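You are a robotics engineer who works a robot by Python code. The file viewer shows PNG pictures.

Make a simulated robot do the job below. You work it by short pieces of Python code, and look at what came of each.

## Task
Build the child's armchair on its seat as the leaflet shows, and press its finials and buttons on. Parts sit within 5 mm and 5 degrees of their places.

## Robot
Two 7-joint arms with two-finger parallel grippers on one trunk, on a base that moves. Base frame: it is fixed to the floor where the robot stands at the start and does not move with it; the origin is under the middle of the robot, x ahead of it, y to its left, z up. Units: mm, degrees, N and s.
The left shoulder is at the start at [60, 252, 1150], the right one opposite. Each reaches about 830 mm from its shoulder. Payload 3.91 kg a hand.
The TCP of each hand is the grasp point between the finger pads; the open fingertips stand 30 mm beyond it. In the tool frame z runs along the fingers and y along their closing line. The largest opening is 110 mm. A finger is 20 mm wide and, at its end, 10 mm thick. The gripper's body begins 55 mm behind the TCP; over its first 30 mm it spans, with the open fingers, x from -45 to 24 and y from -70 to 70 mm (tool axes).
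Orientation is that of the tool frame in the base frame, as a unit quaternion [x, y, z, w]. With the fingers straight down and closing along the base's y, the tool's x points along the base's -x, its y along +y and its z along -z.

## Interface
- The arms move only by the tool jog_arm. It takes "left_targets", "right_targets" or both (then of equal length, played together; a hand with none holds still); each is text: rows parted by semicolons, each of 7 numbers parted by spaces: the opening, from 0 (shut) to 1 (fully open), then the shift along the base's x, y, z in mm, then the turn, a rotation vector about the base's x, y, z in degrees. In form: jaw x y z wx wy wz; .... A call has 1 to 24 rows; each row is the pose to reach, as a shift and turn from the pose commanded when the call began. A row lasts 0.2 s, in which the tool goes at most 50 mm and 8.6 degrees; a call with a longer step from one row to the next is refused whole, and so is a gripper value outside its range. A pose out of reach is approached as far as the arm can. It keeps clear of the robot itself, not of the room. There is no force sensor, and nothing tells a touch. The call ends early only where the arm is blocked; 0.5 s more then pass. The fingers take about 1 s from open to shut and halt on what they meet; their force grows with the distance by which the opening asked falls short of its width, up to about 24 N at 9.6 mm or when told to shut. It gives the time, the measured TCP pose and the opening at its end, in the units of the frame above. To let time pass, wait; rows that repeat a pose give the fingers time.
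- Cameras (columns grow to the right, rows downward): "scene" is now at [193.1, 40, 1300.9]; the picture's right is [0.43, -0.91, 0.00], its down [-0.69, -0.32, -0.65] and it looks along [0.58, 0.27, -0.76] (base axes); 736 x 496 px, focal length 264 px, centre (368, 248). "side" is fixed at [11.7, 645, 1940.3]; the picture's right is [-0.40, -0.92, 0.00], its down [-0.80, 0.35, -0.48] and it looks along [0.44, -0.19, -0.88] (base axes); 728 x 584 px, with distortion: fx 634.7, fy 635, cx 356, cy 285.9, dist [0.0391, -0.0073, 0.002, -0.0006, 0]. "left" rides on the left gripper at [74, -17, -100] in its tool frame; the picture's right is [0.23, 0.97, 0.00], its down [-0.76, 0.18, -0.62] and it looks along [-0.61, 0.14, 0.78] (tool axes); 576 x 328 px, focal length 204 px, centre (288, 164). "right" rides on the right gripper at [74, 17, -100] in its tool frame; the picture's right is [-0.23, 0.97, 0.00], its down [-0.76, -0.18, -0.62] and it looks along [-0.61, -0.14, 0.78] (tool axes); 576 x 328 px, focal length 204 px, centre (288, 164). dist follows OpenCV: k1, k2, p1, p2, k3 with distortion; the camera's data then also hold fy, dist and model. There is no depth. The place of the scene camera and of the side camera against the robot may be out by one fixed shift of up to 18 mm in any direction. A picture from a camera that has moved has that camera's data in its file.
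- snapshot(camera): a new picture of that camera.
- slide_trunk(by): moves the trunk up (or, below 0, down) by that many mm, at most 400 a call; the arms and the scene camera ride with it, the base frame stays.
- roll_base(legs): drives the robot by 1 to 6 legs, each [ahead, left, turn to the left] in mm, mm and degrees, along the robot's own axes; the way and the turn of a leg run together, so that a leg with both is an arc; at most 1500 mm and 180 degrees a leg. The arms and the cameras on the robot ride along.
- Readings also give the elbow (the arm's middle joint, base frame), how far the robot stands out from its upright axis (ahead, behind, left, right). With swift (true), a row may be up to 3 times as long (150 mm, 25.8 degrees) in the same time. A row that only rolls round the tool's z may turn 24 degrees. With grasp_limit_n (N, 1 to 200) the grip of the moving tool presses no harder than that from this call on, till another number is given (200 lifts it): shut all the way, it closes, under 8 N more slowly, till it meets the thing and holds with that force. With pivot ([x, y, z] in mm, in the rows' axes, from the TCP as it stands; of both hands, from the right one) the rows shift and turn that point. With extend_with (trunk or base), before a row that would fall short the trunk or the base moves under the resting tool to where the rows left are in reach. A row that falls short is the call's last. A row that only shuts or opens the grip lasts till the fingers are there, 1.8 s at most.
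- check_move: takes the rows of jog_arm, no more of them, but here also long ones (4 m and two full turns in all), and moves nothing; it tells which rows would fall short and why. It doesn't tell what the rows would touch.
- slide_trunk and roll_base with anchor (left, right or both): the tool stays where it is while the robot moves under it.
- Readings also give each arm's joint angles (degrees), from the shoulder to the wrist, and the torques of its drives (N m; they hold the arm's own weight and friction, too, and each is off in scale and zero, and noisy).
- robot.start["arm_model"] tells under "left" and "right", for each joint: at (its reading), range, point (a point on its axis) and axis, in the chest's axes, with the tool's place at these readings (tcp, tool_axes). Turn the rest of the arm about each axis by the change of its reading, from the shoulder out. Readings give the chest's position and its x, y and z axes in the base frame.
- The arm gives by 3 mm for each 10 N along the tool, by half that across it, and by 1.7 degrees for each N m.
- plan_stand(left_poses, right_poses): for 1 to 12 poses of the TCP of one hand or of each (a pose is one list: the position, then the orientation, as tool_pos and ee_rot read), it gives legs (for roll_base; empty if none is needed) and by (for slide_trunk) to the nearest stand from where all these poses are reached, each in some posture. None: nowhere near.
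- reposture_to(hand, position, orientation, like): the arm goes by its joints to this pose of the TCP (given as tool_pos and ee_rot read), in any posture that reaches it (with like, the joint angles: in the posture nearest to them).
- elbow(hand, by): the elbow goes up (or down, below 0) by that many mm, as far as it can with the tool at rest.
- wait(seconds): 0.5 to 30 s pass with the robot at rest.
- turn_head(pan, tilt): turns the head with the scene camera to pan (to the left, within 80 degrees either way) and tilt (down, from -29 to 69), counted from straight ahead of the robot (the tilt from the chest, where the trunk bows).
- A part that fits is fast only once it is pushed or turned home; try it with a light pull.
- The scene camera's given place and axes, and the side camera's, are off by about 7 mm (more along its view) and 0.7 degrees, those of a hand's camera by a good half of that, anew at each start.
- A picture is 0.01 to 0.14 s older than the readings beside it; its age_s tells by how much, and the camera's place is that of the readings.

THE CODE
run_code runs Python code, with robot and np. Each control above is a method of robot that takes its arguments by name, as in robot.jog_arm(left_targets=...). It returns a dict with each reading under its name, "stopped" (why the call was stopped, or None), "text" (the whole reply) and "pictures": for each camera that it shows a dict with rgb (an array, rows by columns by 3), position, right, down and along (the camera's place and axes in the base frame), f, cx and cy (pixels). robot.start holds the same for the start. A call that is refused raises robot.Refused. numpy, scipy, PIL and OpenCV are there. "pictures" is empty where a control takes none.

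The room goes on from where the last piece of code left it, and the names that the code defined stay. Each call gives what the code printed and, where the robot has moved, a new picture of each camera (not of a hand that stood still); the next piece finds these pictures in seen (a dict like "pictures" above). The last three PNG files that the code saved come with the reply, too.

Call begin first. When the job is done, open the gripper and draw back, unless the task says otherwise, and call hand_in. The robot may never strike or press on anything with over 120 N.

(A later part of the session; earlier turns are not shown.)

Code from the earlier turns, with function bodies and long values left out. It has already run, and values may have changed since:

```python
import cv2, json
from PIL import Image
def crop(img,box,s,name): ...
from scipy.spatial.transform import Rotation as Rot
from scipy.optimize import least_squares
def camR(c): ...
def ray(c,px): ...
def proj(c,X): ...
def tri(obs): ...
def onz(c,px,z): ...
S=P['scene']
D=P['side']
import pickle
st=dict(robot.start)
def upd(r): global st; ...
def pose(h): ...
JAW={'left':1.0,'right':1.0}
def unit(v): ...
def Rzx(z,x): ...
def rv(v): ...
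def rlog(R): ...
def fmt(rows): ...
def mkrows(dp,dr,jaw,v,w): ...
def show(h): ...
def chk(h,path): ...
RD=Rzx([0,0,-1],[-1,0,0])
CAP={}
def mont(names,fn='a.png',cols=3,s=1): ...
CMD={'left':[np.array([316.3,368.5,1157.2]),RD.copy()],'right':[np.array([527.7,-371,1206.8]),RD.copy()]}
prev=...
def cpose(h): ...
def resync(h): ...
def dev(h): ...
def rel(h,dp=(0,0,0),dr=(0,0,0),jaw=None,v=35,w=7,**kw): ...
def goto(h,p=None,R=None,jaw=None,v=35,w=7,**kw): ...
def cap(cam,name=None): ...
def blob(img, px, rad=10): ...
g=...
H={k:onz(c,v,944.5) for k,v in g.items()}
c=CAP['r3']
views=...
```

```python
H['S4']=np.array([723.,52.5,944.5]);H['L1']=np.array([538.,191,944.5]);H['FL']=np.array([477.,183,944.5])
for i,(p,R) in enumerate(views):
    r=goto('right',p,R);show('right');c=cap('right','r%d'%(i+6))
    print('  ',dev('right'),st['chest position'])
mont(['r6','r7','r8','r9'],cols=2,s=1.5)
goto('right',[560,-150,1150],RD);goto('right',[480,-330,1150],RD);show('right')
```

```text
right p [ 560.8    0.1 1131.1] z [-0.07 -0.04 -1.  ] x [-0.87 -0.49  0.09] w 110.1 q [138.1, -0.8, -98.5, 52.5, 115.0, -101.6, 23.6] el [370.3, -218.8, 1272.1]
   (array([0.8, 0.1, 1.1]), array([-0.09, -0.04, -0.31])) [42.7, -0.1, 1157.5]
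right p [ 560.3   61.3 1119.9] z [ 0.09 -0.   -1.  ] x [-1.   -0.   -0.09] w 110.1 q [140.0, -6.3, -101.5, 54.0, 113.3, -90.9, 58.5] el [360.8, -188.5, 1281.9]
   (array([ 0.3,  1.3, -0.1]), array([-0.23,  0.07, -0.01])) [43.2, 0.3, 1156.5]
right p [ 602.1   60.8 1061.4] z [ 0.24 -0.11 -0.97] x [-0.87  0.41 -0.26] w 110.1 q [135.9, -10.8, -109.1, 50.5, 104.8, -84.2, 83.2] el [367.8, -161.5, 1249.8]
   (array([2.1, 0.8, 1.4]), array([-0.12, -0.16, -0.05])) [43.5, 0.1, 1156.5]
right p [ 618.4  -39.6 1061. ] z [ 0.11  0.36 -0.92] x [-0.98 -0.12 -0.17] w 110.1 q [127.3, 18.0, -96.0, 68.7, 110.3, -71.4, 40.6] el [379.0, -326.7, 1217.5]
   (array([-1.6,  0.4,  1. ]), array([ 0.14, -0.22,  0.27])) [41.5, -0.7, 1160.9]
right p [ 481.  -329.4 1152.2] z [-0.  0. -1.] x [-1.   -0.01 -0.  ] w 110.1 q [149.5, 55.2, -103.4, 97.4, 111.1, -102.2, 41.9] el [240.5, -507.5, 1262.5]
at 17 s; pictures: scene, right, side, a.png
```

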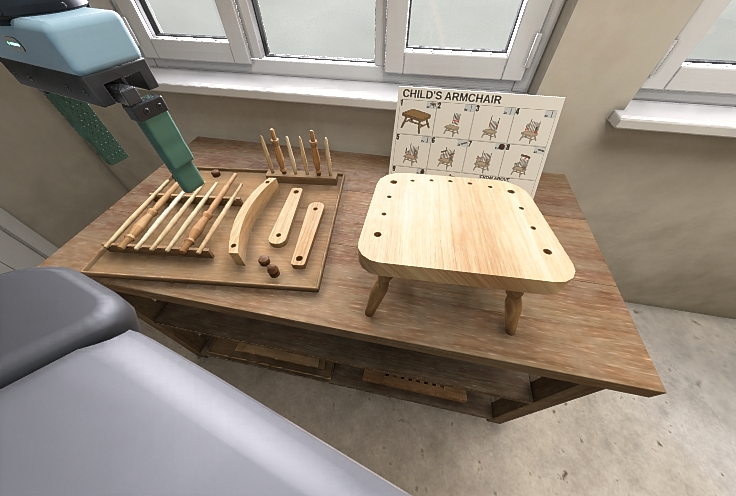

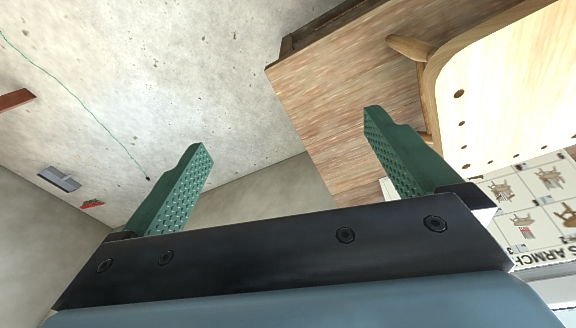

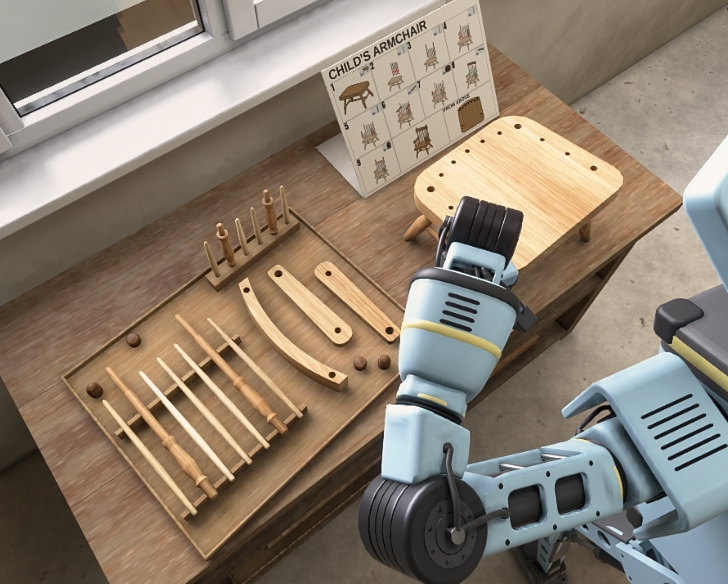

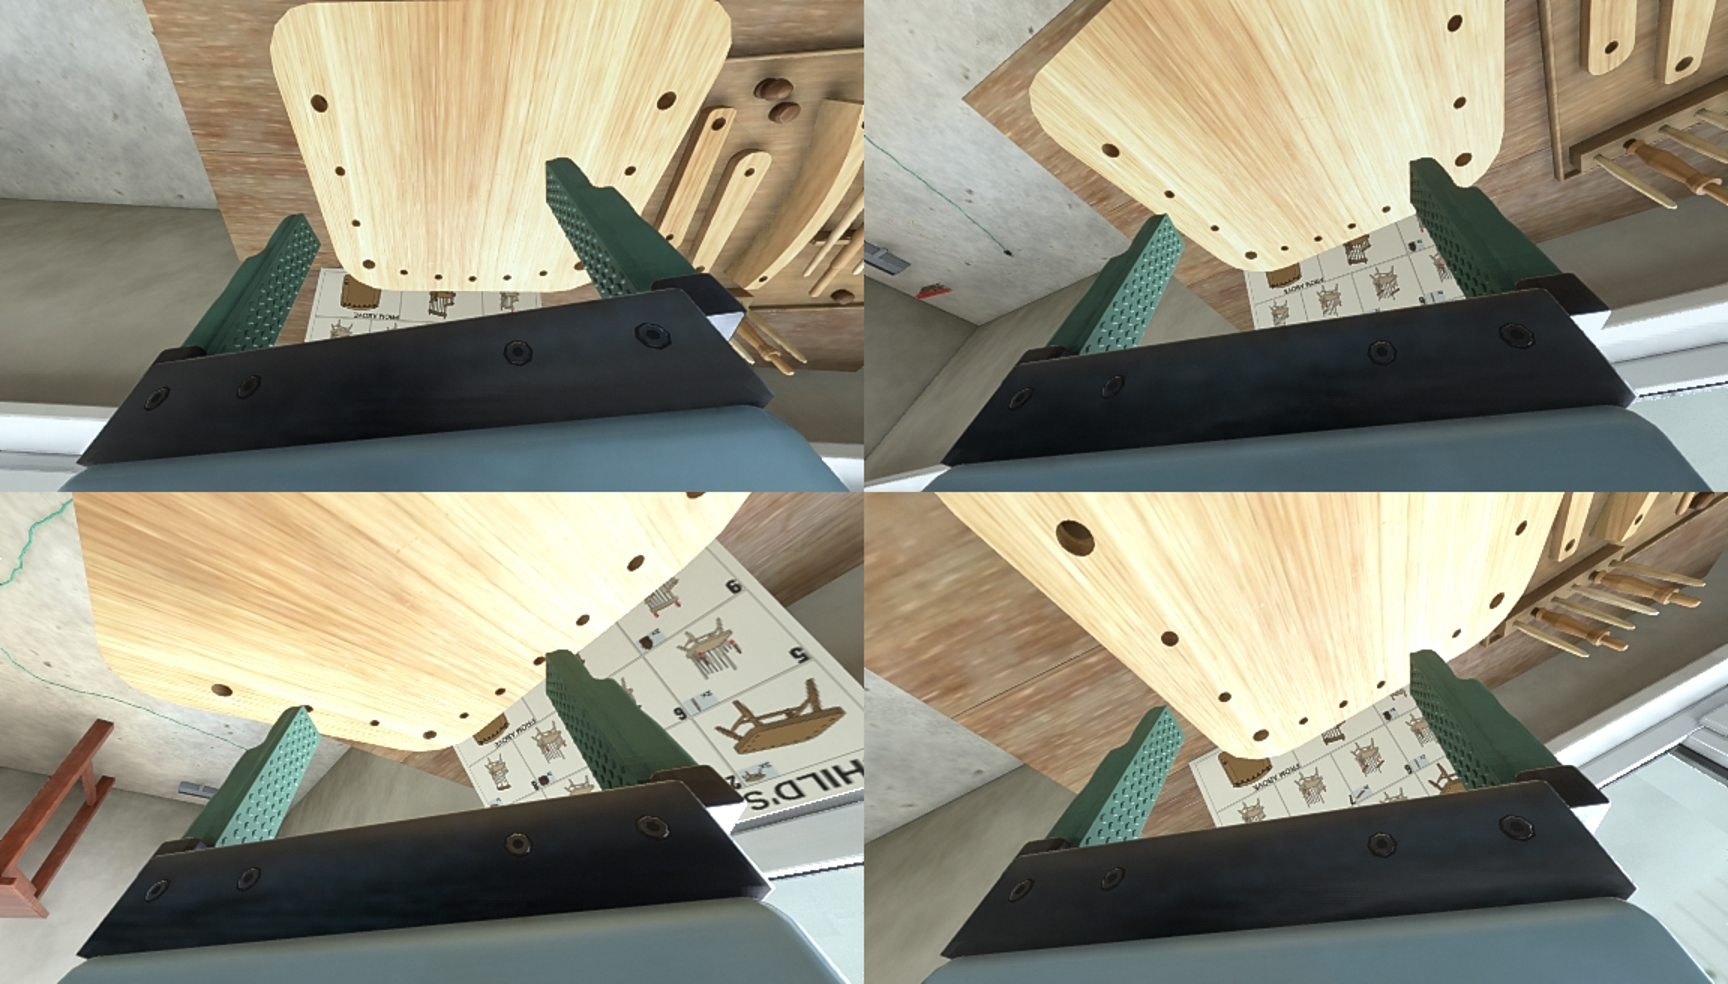

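```python
print('TL',tri([(CAP['r1'],(530.7,231)),(CAP['r3'],(372.7,194)),(D,(321,71))]))
print('TR',tri([(CAP['r3'],((1163-864)/1.5,322/1.5)),(CAP['r4'],(180/1.5,(829-492)/1.5)),(S,(566,96))]))
print('BR',tri([(CAP['r1'],(867/3,498/3)),(CAP['r5'],((962-864)/1.5,(516-492)/1.5)),(D,(499.5,115.5))]))
views=[([540,150,1130],rv([0,0,0])@rv([0,0,0])@RD),
       ([560,80,1100],rv([0,0,15])@rv([0,-8,0])@RD),
       ([580,150,1060],rv([0,0,-30])@rv([0,-15,0])@RD),
       ([600,170,1080],rv([0,0,-70])@rv([0,-10,0])@RD),
       ([620,80,1050],rv([0,0,0])@rv([-20,0,0])@rv([0,-15,0])@RD),
       ([690,120,1090],rv([0,0,5])@rv([0,-20,0])@RD)]
chk('left',views)
for i,(p,R) in enumerate(views):
    r=goto('left',p,R);show('left');c=cap('left','l%d'%(i+1))
    print('  ',dev('left'),st['chest position'])
mont(['l%d'%i for i in range(1,7)],cols=2,s=1.4)
```

```text
TL (array([ 940.68,  311.41, 1036.01]), [2.96, 2.38, 2.91])
TR (array([1084.05, -104.16, 1027.13]), [2.94, 7.06, 7.65])
BR (array([ 895.91, -126.6 ,  778.55]), [3.36, 5.76, 8.96])
left hand would fall short: row 1, 2, 3, 4, 5, 6 (row 1: joint 2 at its end (1 is at the shoulder); short by 30.0 mm and 0.0 degrees; another posture of the arm reaches the last pose; with extend_with the robot looks for a place from which the rows are in reach)
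left p [ 516.6  169.  1131.6] z [-0.  0. -1.] x [-1. -0.  0.] w 110.1 q [-45.0, 146.8, 90.4, 89.9, 106.9, -101.4, 58.4] el [338.1, 406.0, 1254.8]
   (array([-23.4,  19. ,   1.6]), array([0.11, 0.23, 0.  ])) [41.0, 0.4, 1162.4]
left p [ 518.5  168.6 1133.5] z [ 0.  0. -1.] x [-1.   -0.01 -0.  ] w 110.1 q [-43.8, 146.8, 91.1, 89.8, 107.1, -101.9, 59.1] el [339.3, 410.9, 1247.4]
   (array([-41.5,  88.6,  33.5]), array([ -1.06,   7.72, -14.4 ])) [42.9, -0.3, 1154.9]
left p [ 539.5  239.7 1093.8] z [ 0.11 -0.07 -0.99] x [-0.71  0.7  -0.13] w 110.1 q [-44.8, 134.9, 85.3, 94.9, 102.3, -91.1, 5.6] el [302.8, 464.5, 1234.6]
   (array([-40.5,  89.7,  33.8]), array([  5.95,   5.21, -14.16])) [42.9, 0.4, 1157.0]
left p [ 558.   259.6 1114.6] z [ 0.01 -0.04 -1.  ] x [-0.09  0.99 -0.04] w 110.1 q [-43.7, 138.9, 85.3, 82.9, 105.6, -98.8, -42.0] el [315.4, 448.3, 1239.7]
   (array([-42. ,  89.6,  34.6]), array([  7.69,   1.42, -14.6 ])) [43.9, -0.2, 1156.8]
left p [ 579.1  171.7 1084.6] z [ 0.13 -0.35 -0.93] x [-0.96  0.2  -0.2 ] w 110.1 q [-48.3, 141.0, 83.1, 86.1, 111.2, -75.0, 32.5] el [324.0, 441.1, 1228.4]
   (array([-40.9,  91.7,  34.6]), array([  2.51,   2.15, -16.34])) [41.1, 0.8, 1162.7]
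left p [ 615.   190.  1105.3] z [ 0.17 -0.17 -0.97] x [-0.96  0.18 -0.2 ] w 110.1 q [-48.1, 146.8, 88.9, 76.1, 101.5, -86.9, 32.4] el [346.2, 409.7, 1227.6]
   (array([-75. ,  70. ,  15.3]), array([ -6.93,   8.92, -17.69])) [44.1, -1.0, 1155.2]
at 27 s; pictures: scene, left, side, a.png
```

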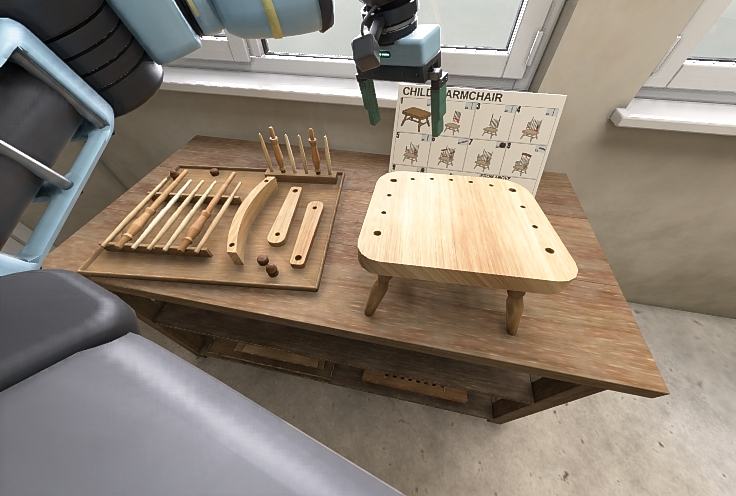

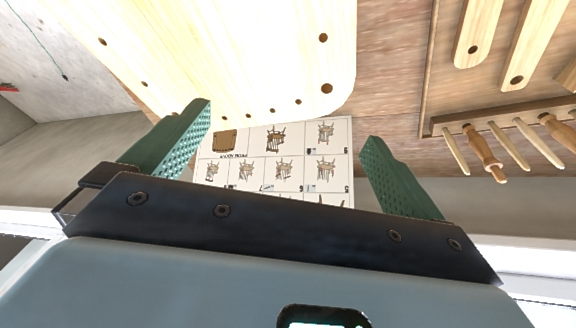

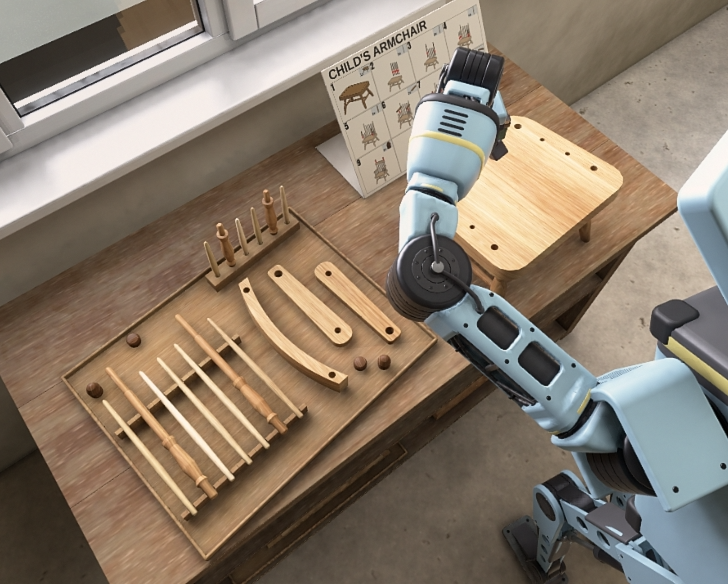

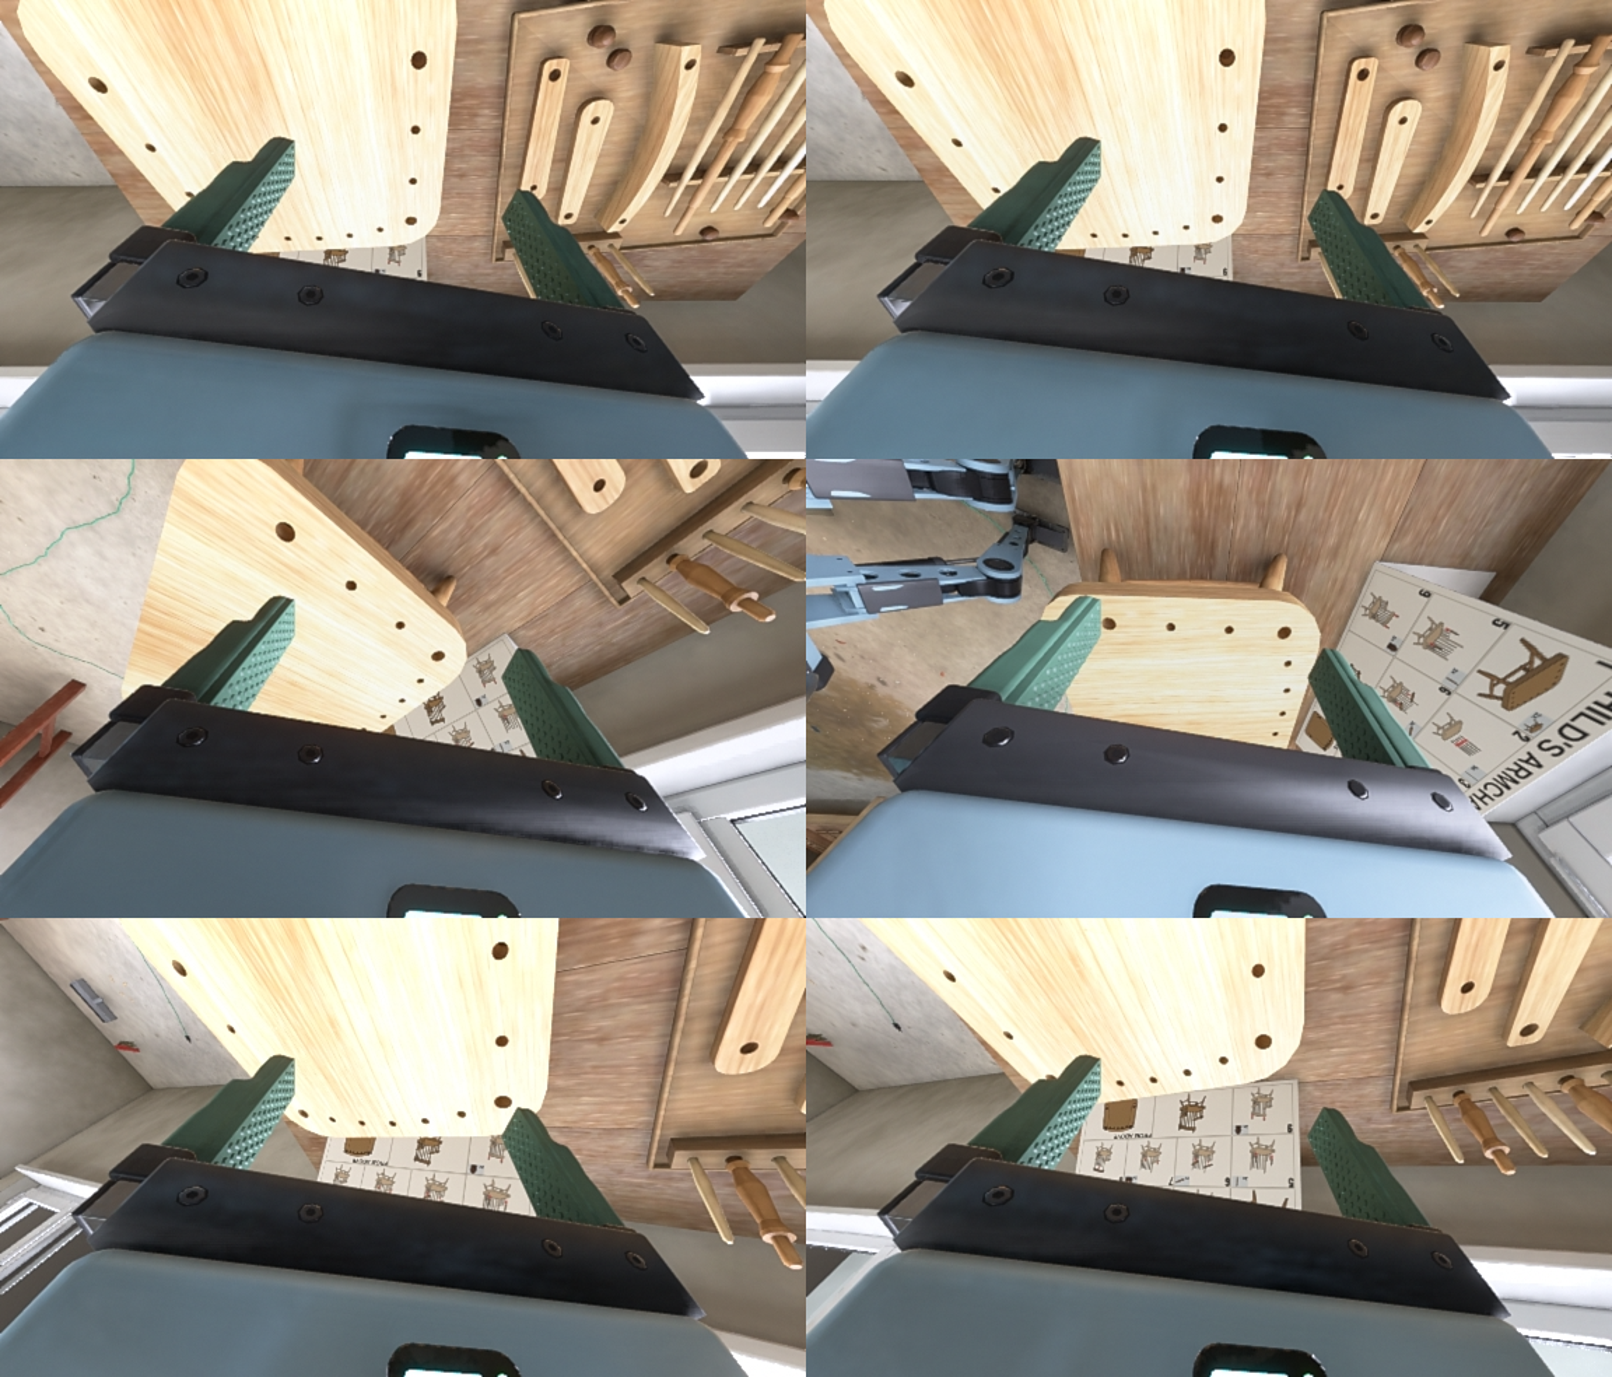

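```python
resync('left')
print(r['text'][:400]);print([k for k in r.keys()])
AM=robot.start['arm_model']
def chest():
    A=np.array(st['chest axes']).T;u,s,vt=np.linalg.svd(A);return np.array(st['chest position'],float),u@vt
def fk(h,q,ch=None,full=False):
    m=AM[h];cp,cR=ch or chest()
    R=np.eye(3);t=np.zeros(3);pts=[];axs=[]
    for i in range(7):
        a=unit(m['axis'][i]);p=np.array(m['point'][i])
        pts.append(R@p+t);axs.append(R@a)
        Ri=Rot.from_rotvec(a*np.radians(q[i]-m['at'][i])).as_matrix()
        t=R@(p-Ri@p)+t;R=R@Ri
    tp=cR@(R@np.array(m['tcp'])+t)+cp;tR=cR@R@np.array(m['tool_axes']).T
    if full: return tp,tR,np.array(pts)@cR.T+cp,np.array(axs)@cR.T
    return tp,tR
for h in('left','right'):
    p,R,pts,axs=fk(h,st[h+'_joint angles'],full=True);print(h,p-pose(h)[0],rlog(R@pose(h)[1].T),pts[3],st[h+'_elbow']);print(pts)
def ik(h,p,R,q0,ch=None,wq=0.02):
    rg=np.array(AM[h]['range']);q0=np.clip(q0,rg[:,0]+1,rg[:,1]-1)
    def f(q):
        a,b=fk(h,q,ch);return np.r_[a-p,3*rlog(b@R.T),wq*(q-q0)]
    s=least_squares(f,q0,bounds=(rg[:,0],rg[:,1]));return s.x,np.linalg.norm(s.fun[:6])
def margin(h,q):
    rg=np.array(AM[h]['range']);return np.minimum(q-rg[:,0],rg[:,1]-q).min()
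for p in([600,250,1120],[500,400,1120]):
  for q0 in([135,30,-95,70,105,-95,40],[135,30,95,70,-105,-95,-40],[135,30,-95,70,-70,95,-140]):
    q,e=ik('left',np.array(p),RD,np.array(q0,float));print(p,q,e,margin('left',q),fk('left',q,full=True)[2][3])
```

```text
time_s: 27.3
left_tool_pos: [615.0, 190.0, 1105.3]
left_ee_rot: [0.099, 0.988, -0.075, 0.093]
left_width: 110.1
left_joint angles: [-48.1, 146.8, 88.9, 76.1, 101.5, -86.9, 32.4]
left_joint torques: [27.9, 1.29, 9.34, -1.0, 0.04, 0.36, 0.04]
left_elbow: [346.2, 409.7, 1227.6]
left hand out of reach, approached as far as the arm can: row 3 (row 3: joint 2 at its end (1 is at the shoulder); short by 
['stopped', 'text', 'time_s', 'left_tool_pos', 'left_ee_rot', 'left_width', 'left_joint angles', 'left_joint torques', 'left_elbow', 'left hand out of reach, approached as far as the arm can', 'right_tool_pos', 'right_ee_rot', 'right_width', 'right_joint angles', 'right_joint torques', 'right_elbow', "left joints allow a turn about the tool's z of", 'trunk travel left (down, up)', 'robot x, y, heading', 'stands out', 'chest position', 'chest axes', 'head pan, tilt', 'pictures']
left [ 0.15 -0.67  0.02] [-0.01  0.01 -0.  ] [ 345.66  408.11 1227.45] [346.2, 409.7, 1227.6]
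[[  62.1   181.   1146.5 ]
 [  62.1   251.   1146.5 ]
 [ 142.36  305.65 1169.55]
 [ 345.66  408.11 1227.45]
 [ 434.97  363.15 1251.4 ]
 [ 583.07  221.02 1289.91]
 [ 592.36  211.84 1236.42]]
right [ 0.59 -0.39  0.34] [ 0.05 -0.18 -0.13] [ 241.28 -508.2  1266.44] [238.8, -507.0, 1267.3]
[[  62.09 -183.   1146.46]
 [  62.09 -253.   1146.45]
 [ 108.77 -334.55 1180.1 ]
 [ 241.28 -508.2  1266.44]
 [ 329.63 -466.36 1298.36]
 [ 481.55 -330.04 1342.8 ]
 [ 481.54 -330.01 1287.78]]
[600, 250, 1120] [ 136.43   32.64  -96.76   68.79  104.58 -100.35   36.46] 0.0010748414760349547 14.653359848105111 [ 340.74  405.37 1247.36]
[600, 250, 1120] [ 157.08  -23.    139.26   68.75 -136.02  -81.09  -25.06] 0.025041666820339672 3.552713678800501e-15 [ 313.24  138.94 1336.28]
[600, 250, 1120] [ 137.33   32.53  -98.44   68.77  -74.32   99.56 -143.78] 0.0010146609373117745 15.442702856098649 [ 339.64  404.93 1251.  ]
[500, 400, 1120] [ 140.63   61.09  -95.96   91.31  102.51 -105.41   31.3 ] 0.005280135360858326 9.593481150238247 [ 233.18  527.88 1222.09]
[500, 400, 1120] [ 152.11  -23.    112.1    91.28 -123.02  -84.17  -59.99] 0.020451834299965926 3.552713678800501e-15 [ 324.56  146.52 1324.94]
[500, 400, 1120] [ 141.36   61.05  -96.98   91.29  -77.18  105.04 -148.81] 0.005512449632497855 9.956236691694656 [ 232.57  527.77 1223.85]
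at 27 s; pictures: none, as the robot has not moved
```

```python
def rel(h,dp=(0,0,0),dr=(0,0,0),jaw=None,v=35,w=7,check=True,**kw):
    dp=np.array(dp,float);dr=np.array(dr,float)
    if jaw is not None: JAW[h]=jaw
    n=max(1,int(np.ceil(max(np.linalg.norm(dp)/v,np.linalg.norm(dr)/w))))
    k=int(np.ceil(n/24))
    if check and (np.linalg.norm(dp)>8 or np.linalg.norm(dr)>3):
        rc=robot.check_move(**{h+'_targets':fmt(mkrows(dp,dr,JAW[h],v*k,w*k)[:24])})
        if 'every row is in reach' not in rc['text']: raise RuntimeError('check: '+rc['text'])
    for i in range(k):
        r=upd(robot.jog_arm(**{h+'_targets':fmt(mkrows(dp/k,dr/k,JAW[h],v,w)[:24])},**kw))
        CMD[h][0]=CMD[h][0]+dp/k;CMD[h][1]=rv(dr/k)@CMD[h][1]
        ex=extra(r)
        if r['stopped'] or any('reach' in e for e in ex):
            print('STOPPED',r['stopped'],dev(h),ex);resync(h);raise RuntimeError('stopped')
        if ex: print(ex)
    return r
KNOWN=set(robot.start.keys())|{"left joints allow a turn about the tool's z of","right joints allow a turn about the tool's z of"}
def extra(r): return [k+': '+str(r[k]) for k in r if k not in KNOWN]
def repost(h,p,R,like):
    r=upd(robot.reposture_to(hand=h,position=[float(a) for a in p],orientation=[float(a) for a in Rot.from_matrix(R).as_quat()],like=[float(a) for a in like]))
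    CMD[h]=[np.array(p,float),R.copy()];print(r['stopped'],extra(r),dev(h));return r
goto('left',[450,350,1170],RD);goto('left',[350,420,1170],RD);show('left')
q,e=ik('left',np.array([420,450,1170]),RD,np.array([140,65,-96,95,102,-105,31.]));print(q,e)
repost('left',[420,450,1170],RD,q);show('left')
```

```text
left p [ 350.2  419.8 1170.4] z [ 0. -0. -1.] x [-1. -0. -0.] w 110.1 q [-11.8, 101.0, 71.7, 114.9, 114.0, -115.5, 39.9] el [125.5, 573.4, 1213.5]
[ 152.22   72.41  -97.61   99.2   106.08 -115.     29.64] 0.004920728356043998
None [] (array([-0.4,  0.6,  0.1]), array([0.11, 0.23, 0.11]))
left p [ 419.6  450.6 1170.1] z [-0.  0. -1.] x [-1. -0.  0.] w 110.1 q [-30.7, 107.5, 84.4, 99.3, 105.3, -115.0, 29.7] el [165.7, 561.4, 1227.7]
at 37 s; pictures: scene, left, side
```

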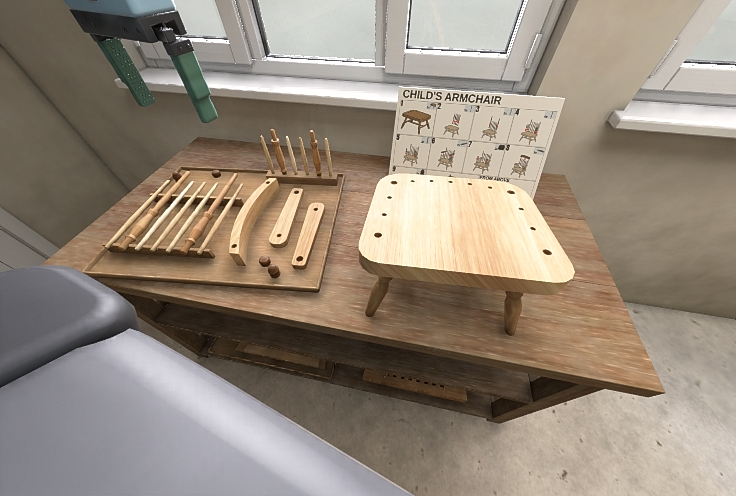

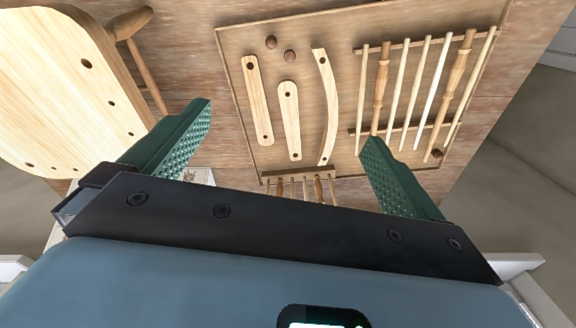

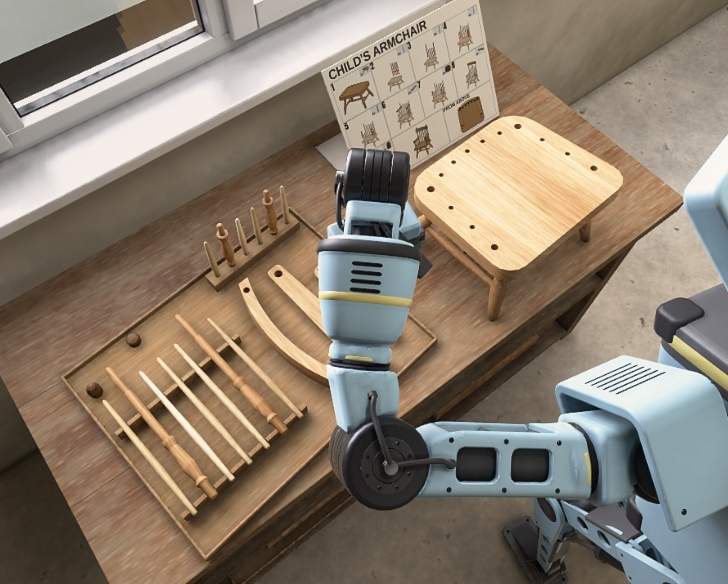

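```python
cap('left','lt0');cap('side','side0');cap('scene','scene0')
Rt=rv([0,-40,0])@RD
goto('left',[480,520,1170],Rt);show('left')
q,e=ik('left',np.array([540,480,1170]),Rt,np.array([130,60,-96,95,102,-75,31.]));print(q,e)
try:
    repost('left',[540,480,1170],Rt,q)
except robot.Refused as ex: print(ex)
show('left')
```

```text
left p [ 480.9  519.6 1170.2] z [ 0.64 -0.   -0.76] x [-0.76 -0.   -0.64] w 110.1 q [-30.0, 91.4, 83.3, 106.2, 86.6, -78.6, 18.0] el [91.6, 584.7, 1173.4]
[139.76  78.17 -90.38 100.96  83.85 -75.5   23.58] 0.003667168335152042
None [] (array([ 0.5, -0.5,  5.1]), array([-0.25, -0.5 ,  0.03]))
left p [ 540.5  479.5 1175.1] z [ 0.65 -0.   -0.76] x [-0.76 -0.   -0.65] w 110.1 q [139.2, 78.1, -90.1, 100.9, 83.7, -75.1, 23.8] el [149.0, 572.6, 1195.8]
at 46 s; pictures: scene, right, left, side
```

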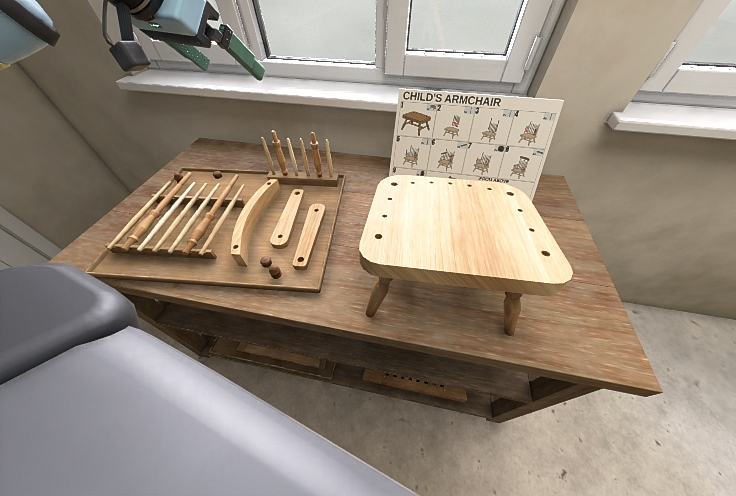

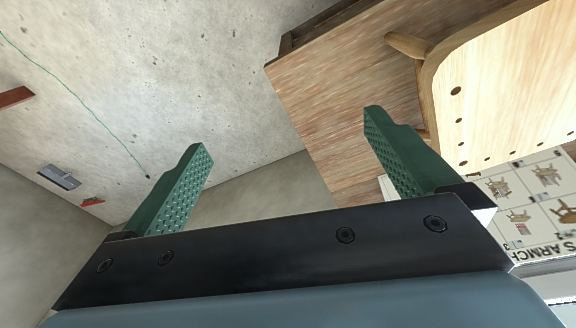

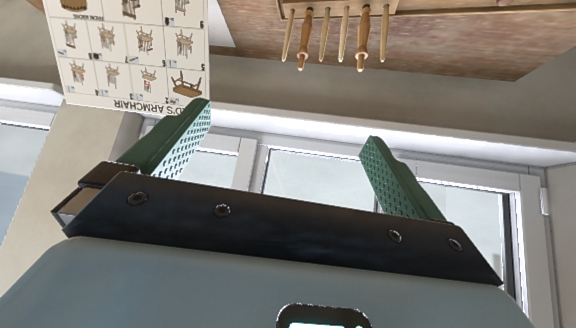

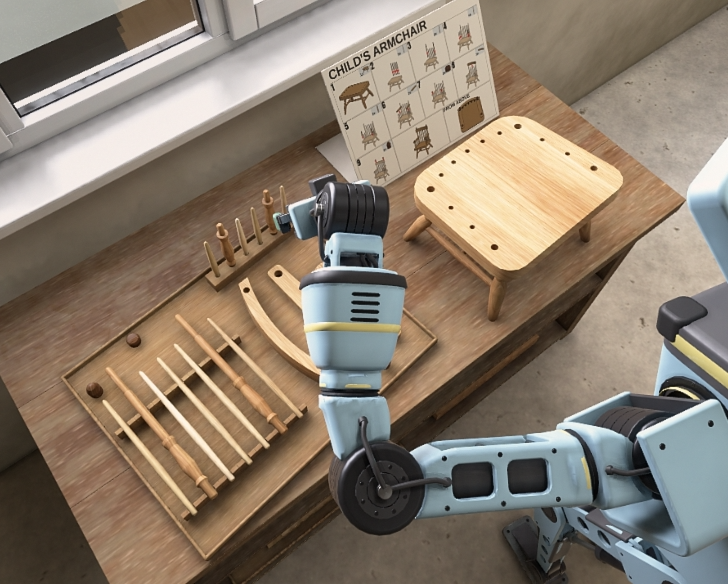

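```python
goto('left',[640,300,1130],rv([0,-30,0])@RD);show('left');print(dev('left'))
c=cap('left','l7')
goto('left',[760,200,1070],rv([0,0,10])@rv([0,-35,0])@RD);show('left');print(dev('left'))
c=cap('left','l8')
Image.fromarray(c['rgb'][::-1,::-1][100:]).resize((576*3,228*3),Image.BICUBIC).save('a.png')
chk('left',[([820,200,1040],rv([0,0,10])@rv([0,-45,0])@RD),([820,100,1040],rv([0,0,10])@rv([0,-45,0])@RD)])
```

```text
left p [ 637.5  299.8 1127.7] z [ 0.5   0.   -0.86] x [-0.86 -0.01 -0.5 ] w 110.1 q [133.3, 47.1, -95.2, 87.5, 82.6, -76.2, 42.0] el [295.9, 472.8, 1235.6]
(array([-2.5, -0.2, -2.3]), array([-0.09, -0.13,  0.33]))
left p [ 759.   199.6 1073.4] z [ 0.56  0.1  -0.82] x [-0.81 -0.13 -0.57] w 110.1 q [123.7, 17.8, -96.9, 51.6, 74.1, -67.7, 47.7] el [377.7, 326.8, 1211.4]
(array([-1. , -0.4,  3.4]), array([ 0.41,  0.09, -0.24]))
left hand would fall short: row 2 (row 2: the arm is stretched; short by 37.0 mm and 0.0 degrees; no clear posture reaches the last pose from here; it does with the base 100.0 mm ahead and 0.0 to the left; with extend_with the robot looks for a place from which the rows are in reach)
at 49 s; pictures: scene, right, left, side, a.png
```

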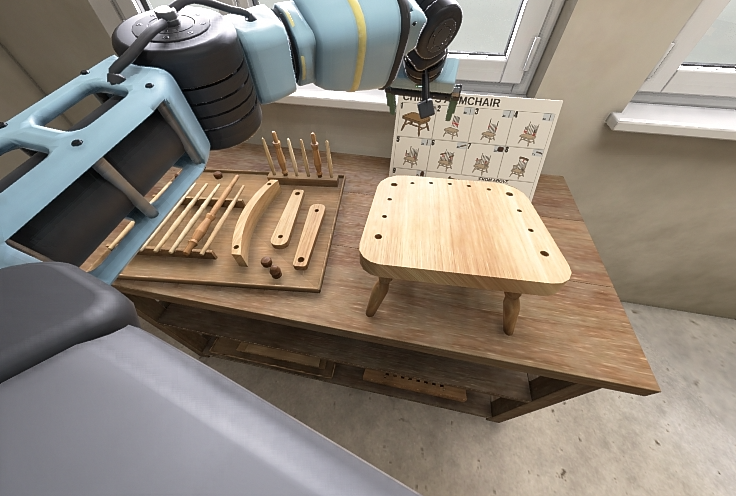

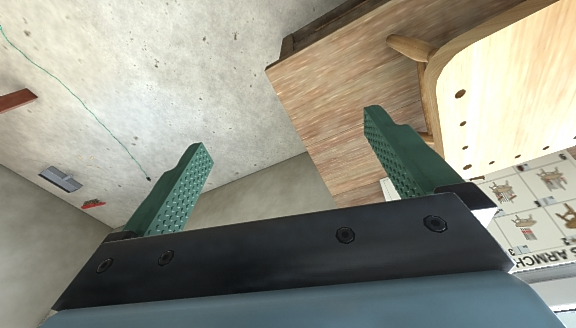

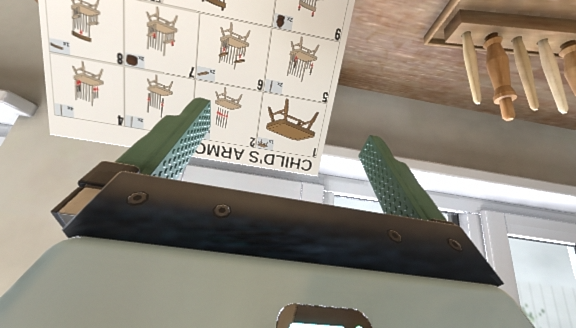

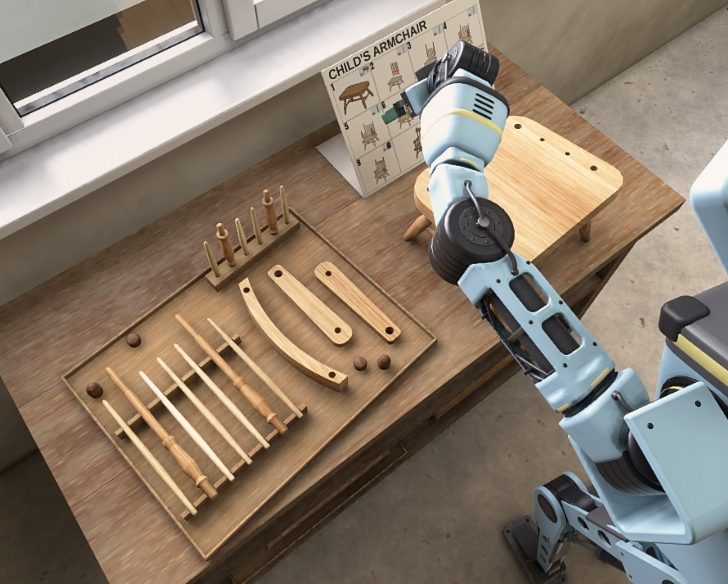

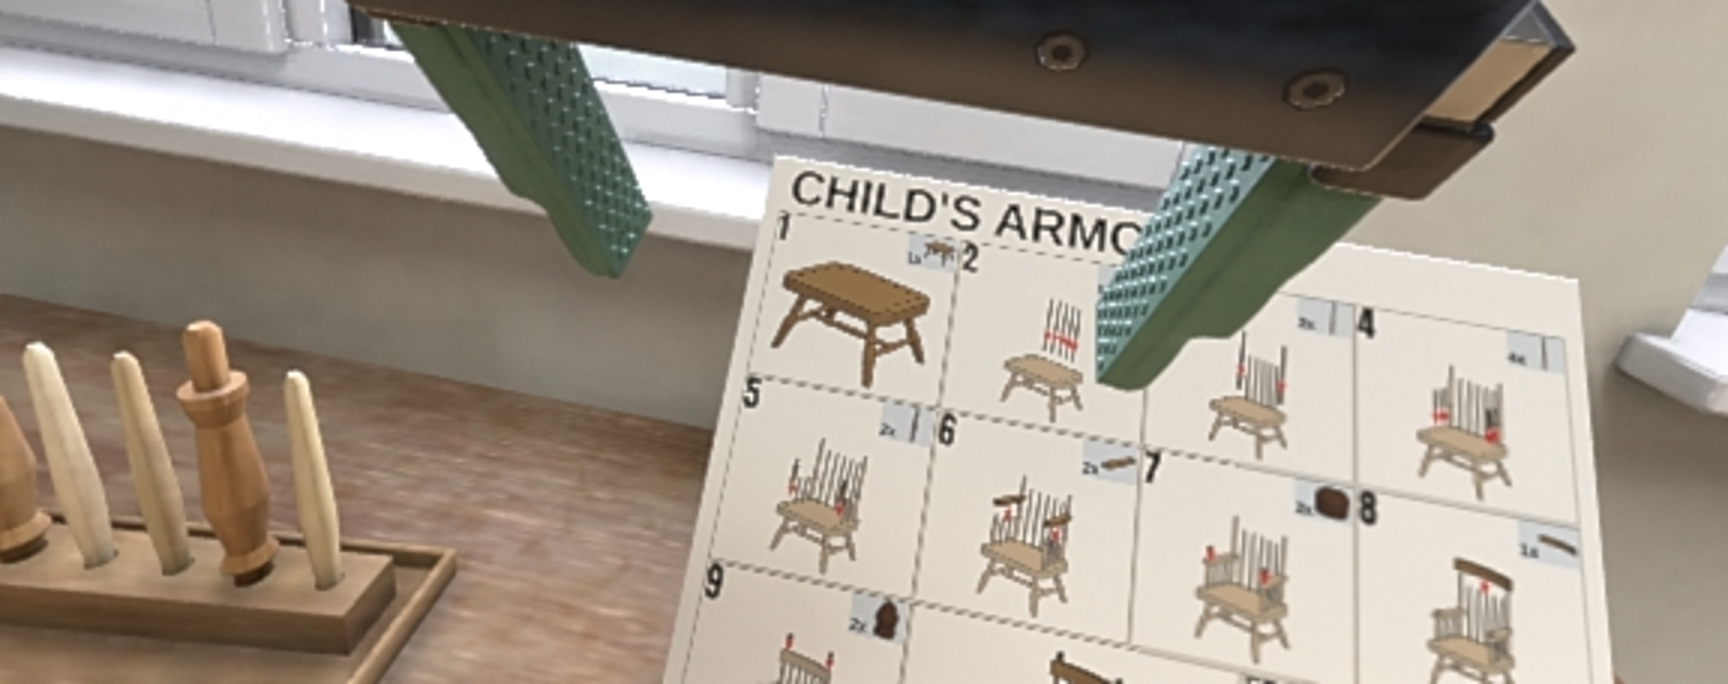

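```python
goto('left',[765,170,1020],rv([0,0,-15])@rv([0,-20,0])@RD);show('left');print(dev('left'))
c=cap('left','l9')
Image.fromarray(c['rgb'][::-1,::-1][100:]).resize((576*3,228*3),Image.BICUBIC).save('a.png')
```

```text
Traceback (most recent call last):
  File "code14", line 2, in <module>
    goto('left',[765,170,1020],rv([0,0,-15])@rv([0,-20,0])@RD);show('left');print(dev('left'))
    ~~~~^^^^^^^^^^^^^^^^^^^^^^^^^^^^^^^^^^^^^^^^^^^^^^^^^^^^^^
  File "code6", line 28, in goto
    return rel(h,dp,dr,jaw,v,w,**kw)
  File "code11", line 9, in rel
    if 'every row is in reach' not in rc['text']: raise RuntimeError('check: '+rc['text'])
                                                  ^^^^^^^^^^^^^^^^^^^^^^^^^^^^^^^^^^^^^^^^
RuntimeError: check: left hand would fall short: row 5 (row 5: the arm is stretched; short by 6.0 mm and 3.0 degrees; the last pose is in reach with the trunk moved by -50.0 mm; with extend_with the robot looks for a place from which the rows are in reach)
at 49 s; pictures: scene, side
```

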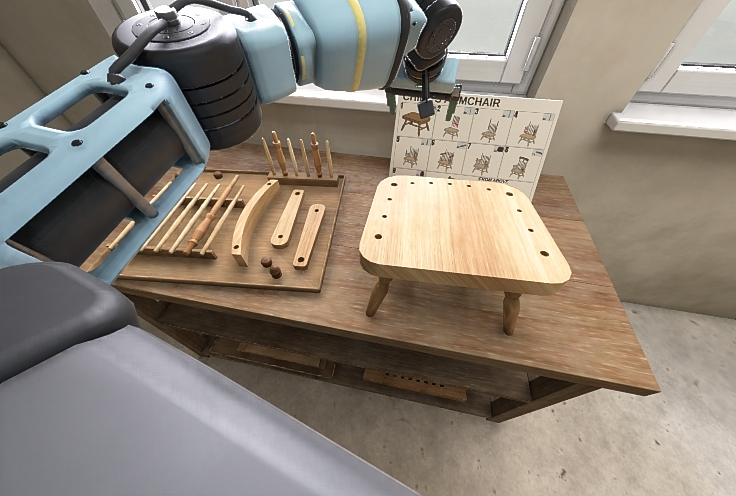

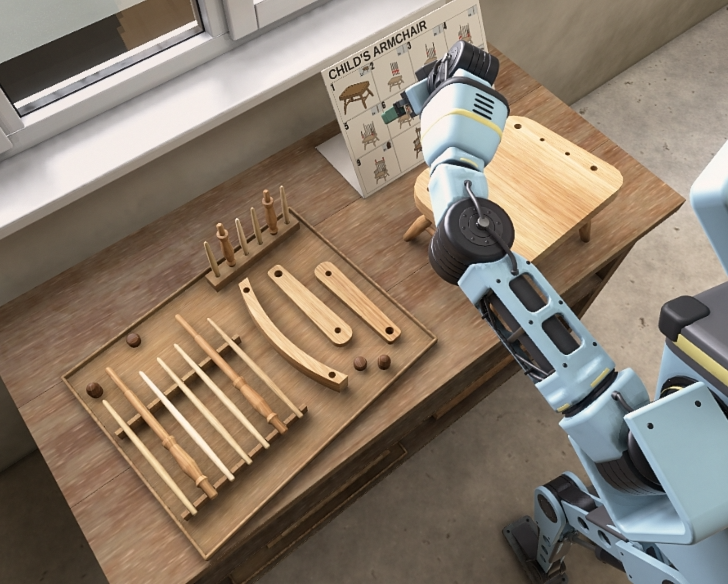

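```python
goto('left',[745,170,1030],rv([0,0,-15])@rv([0,-20,0])@RD);show('left');print(dev('left'))
c=cap('left','l9')
Image.fromarray(c['rgb'][::-1,::-1][130:,130:520]).resize((390*4,198*4),Image.BICUBIC).save('b.png')
views=[([640,100,1060],rv([0,0,0])@rv([-20,0,0])@rv([0,-15,0])@RD),
       ([560,80,1100],rv([0,0,15])@rv([0,-8,0])@RD),
       ([540,130,1130],RD),
       ([580,150,1050],rv([0,0,-30])@rv([0,-15,0])@RD),
       ([600,150,1080],rv([0,0,-70])@rv([0,-10,0])@RD),
       ([560,120,1050],rv([0,0,40])@rv([0,-20,0])@RD)]
for i,(p,R) in enumerate(views):
    r=goto('left',p,R);show('left');c=cap('left','l%d'%(i+10))
    print('  ',dev('left'),st['chest position'])
mont(['l%d'%i for i in range(10,16)],cols=2,s=1.2)
```

```text
left p [ 743.6  167.1 1029.9] z [ 0.33 -0.1  -0.94] x [-0.91  0.25 -0.34] w 110.1 q [118.4, 10.4, -88.9, 34.2, 87.9, -74.5, 9.0] el [389.2, 280.0, 1184.6]
(array([-1.4, -2.9, -0.1]), array([-0.31,  0.17, -0.35]))
left p [ 640.9  100.4 1056.6] z [ 0.26 -0.33 -0.91] x [-0.97 -0.09 -0.24] w 110.1 q [120.2, 26.2, -85.8, 74.8, 94.3, -72.8, 51.4] el [369.0, 371.8, 1190.6]
   (array([ 0.9,  0.4, -3.4]), array([ 0.02,  0.04, -0.08])) [41.0, 0.1, 1166.4]
left p [ 560.    79.6 1097.2] z [ 0.14  0.04 -0.99] x [-0.96 -0.25 -0.15] w 110.1 q [130.5, 18.8, -92.5, 81.6, 96.7, -93.4, 77.5] el [368.2, 331.9, 1252.3]
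   (array([ 0. , -0.4, -2.8]), array([ 0.27, -0.29, -0.12])) [38.6, 0.4, 1170.8]
left p [ 539.8  131.3 1130.2] z [ 0.   -0.01 -1.  ] x [-1. -0. -0.] w 110.1 q [131.1, 25.9, -87.8, 82.3, 104.0, -101.0, 58.3] el [355.5, 368.3, 1254.6]
   (array([-0.2,  1.3,  0.2]), array([-0.34, -0.11,  0.11])) [38.5, 0.8, 1170.8]
left p [ 580.   151.6 1050.4] z [ 0.22 -0.13 -0.97] x [-0.84  0.49 -0.26] w 110.1 q [123.2, 34.4, -89.0, 91.0, 90.2, -82.2, 27.0] el [347.4, 413.4, 1201.6]
   (array([0. , 1.6, 0.4]), array([ 0.22, -0.06, -0.15])) [41.4, 0.8, 1165.7]
left p [ 600.7  149.6 1079.8] z [ 0.06 -0.17 -0.98] x [-0.33  0.93 -0.18] w 110.1 q [121.7, 27.9, -84.6, 74.1, 98.2, -91.2, -22.9] el [361.4, 383.2, 1209.8]
   (array([ 0.7, -0.4, -0.2]), array([-0.13, -0.01, -0.22])) [38.4, 0.0, 1173.0]
left p [ 559.7  120.5 1048.6] z [ 0.26  0.22 -0.94] x [-0.72 -0.6  -0.34] w 110.1 q [122.8, 22.9, -92.6, 91.4, 79.6, -97.0, 107.2] el [369.5, 353.0, 1219.2]
   (array([-0.3,  0.5, -1.4]), array([-0.09,  0.12, -0.  ])) [36.8, -0.4, 1176.5]
at 61 s; pictures: scene, left, side, b.png, a.png
```

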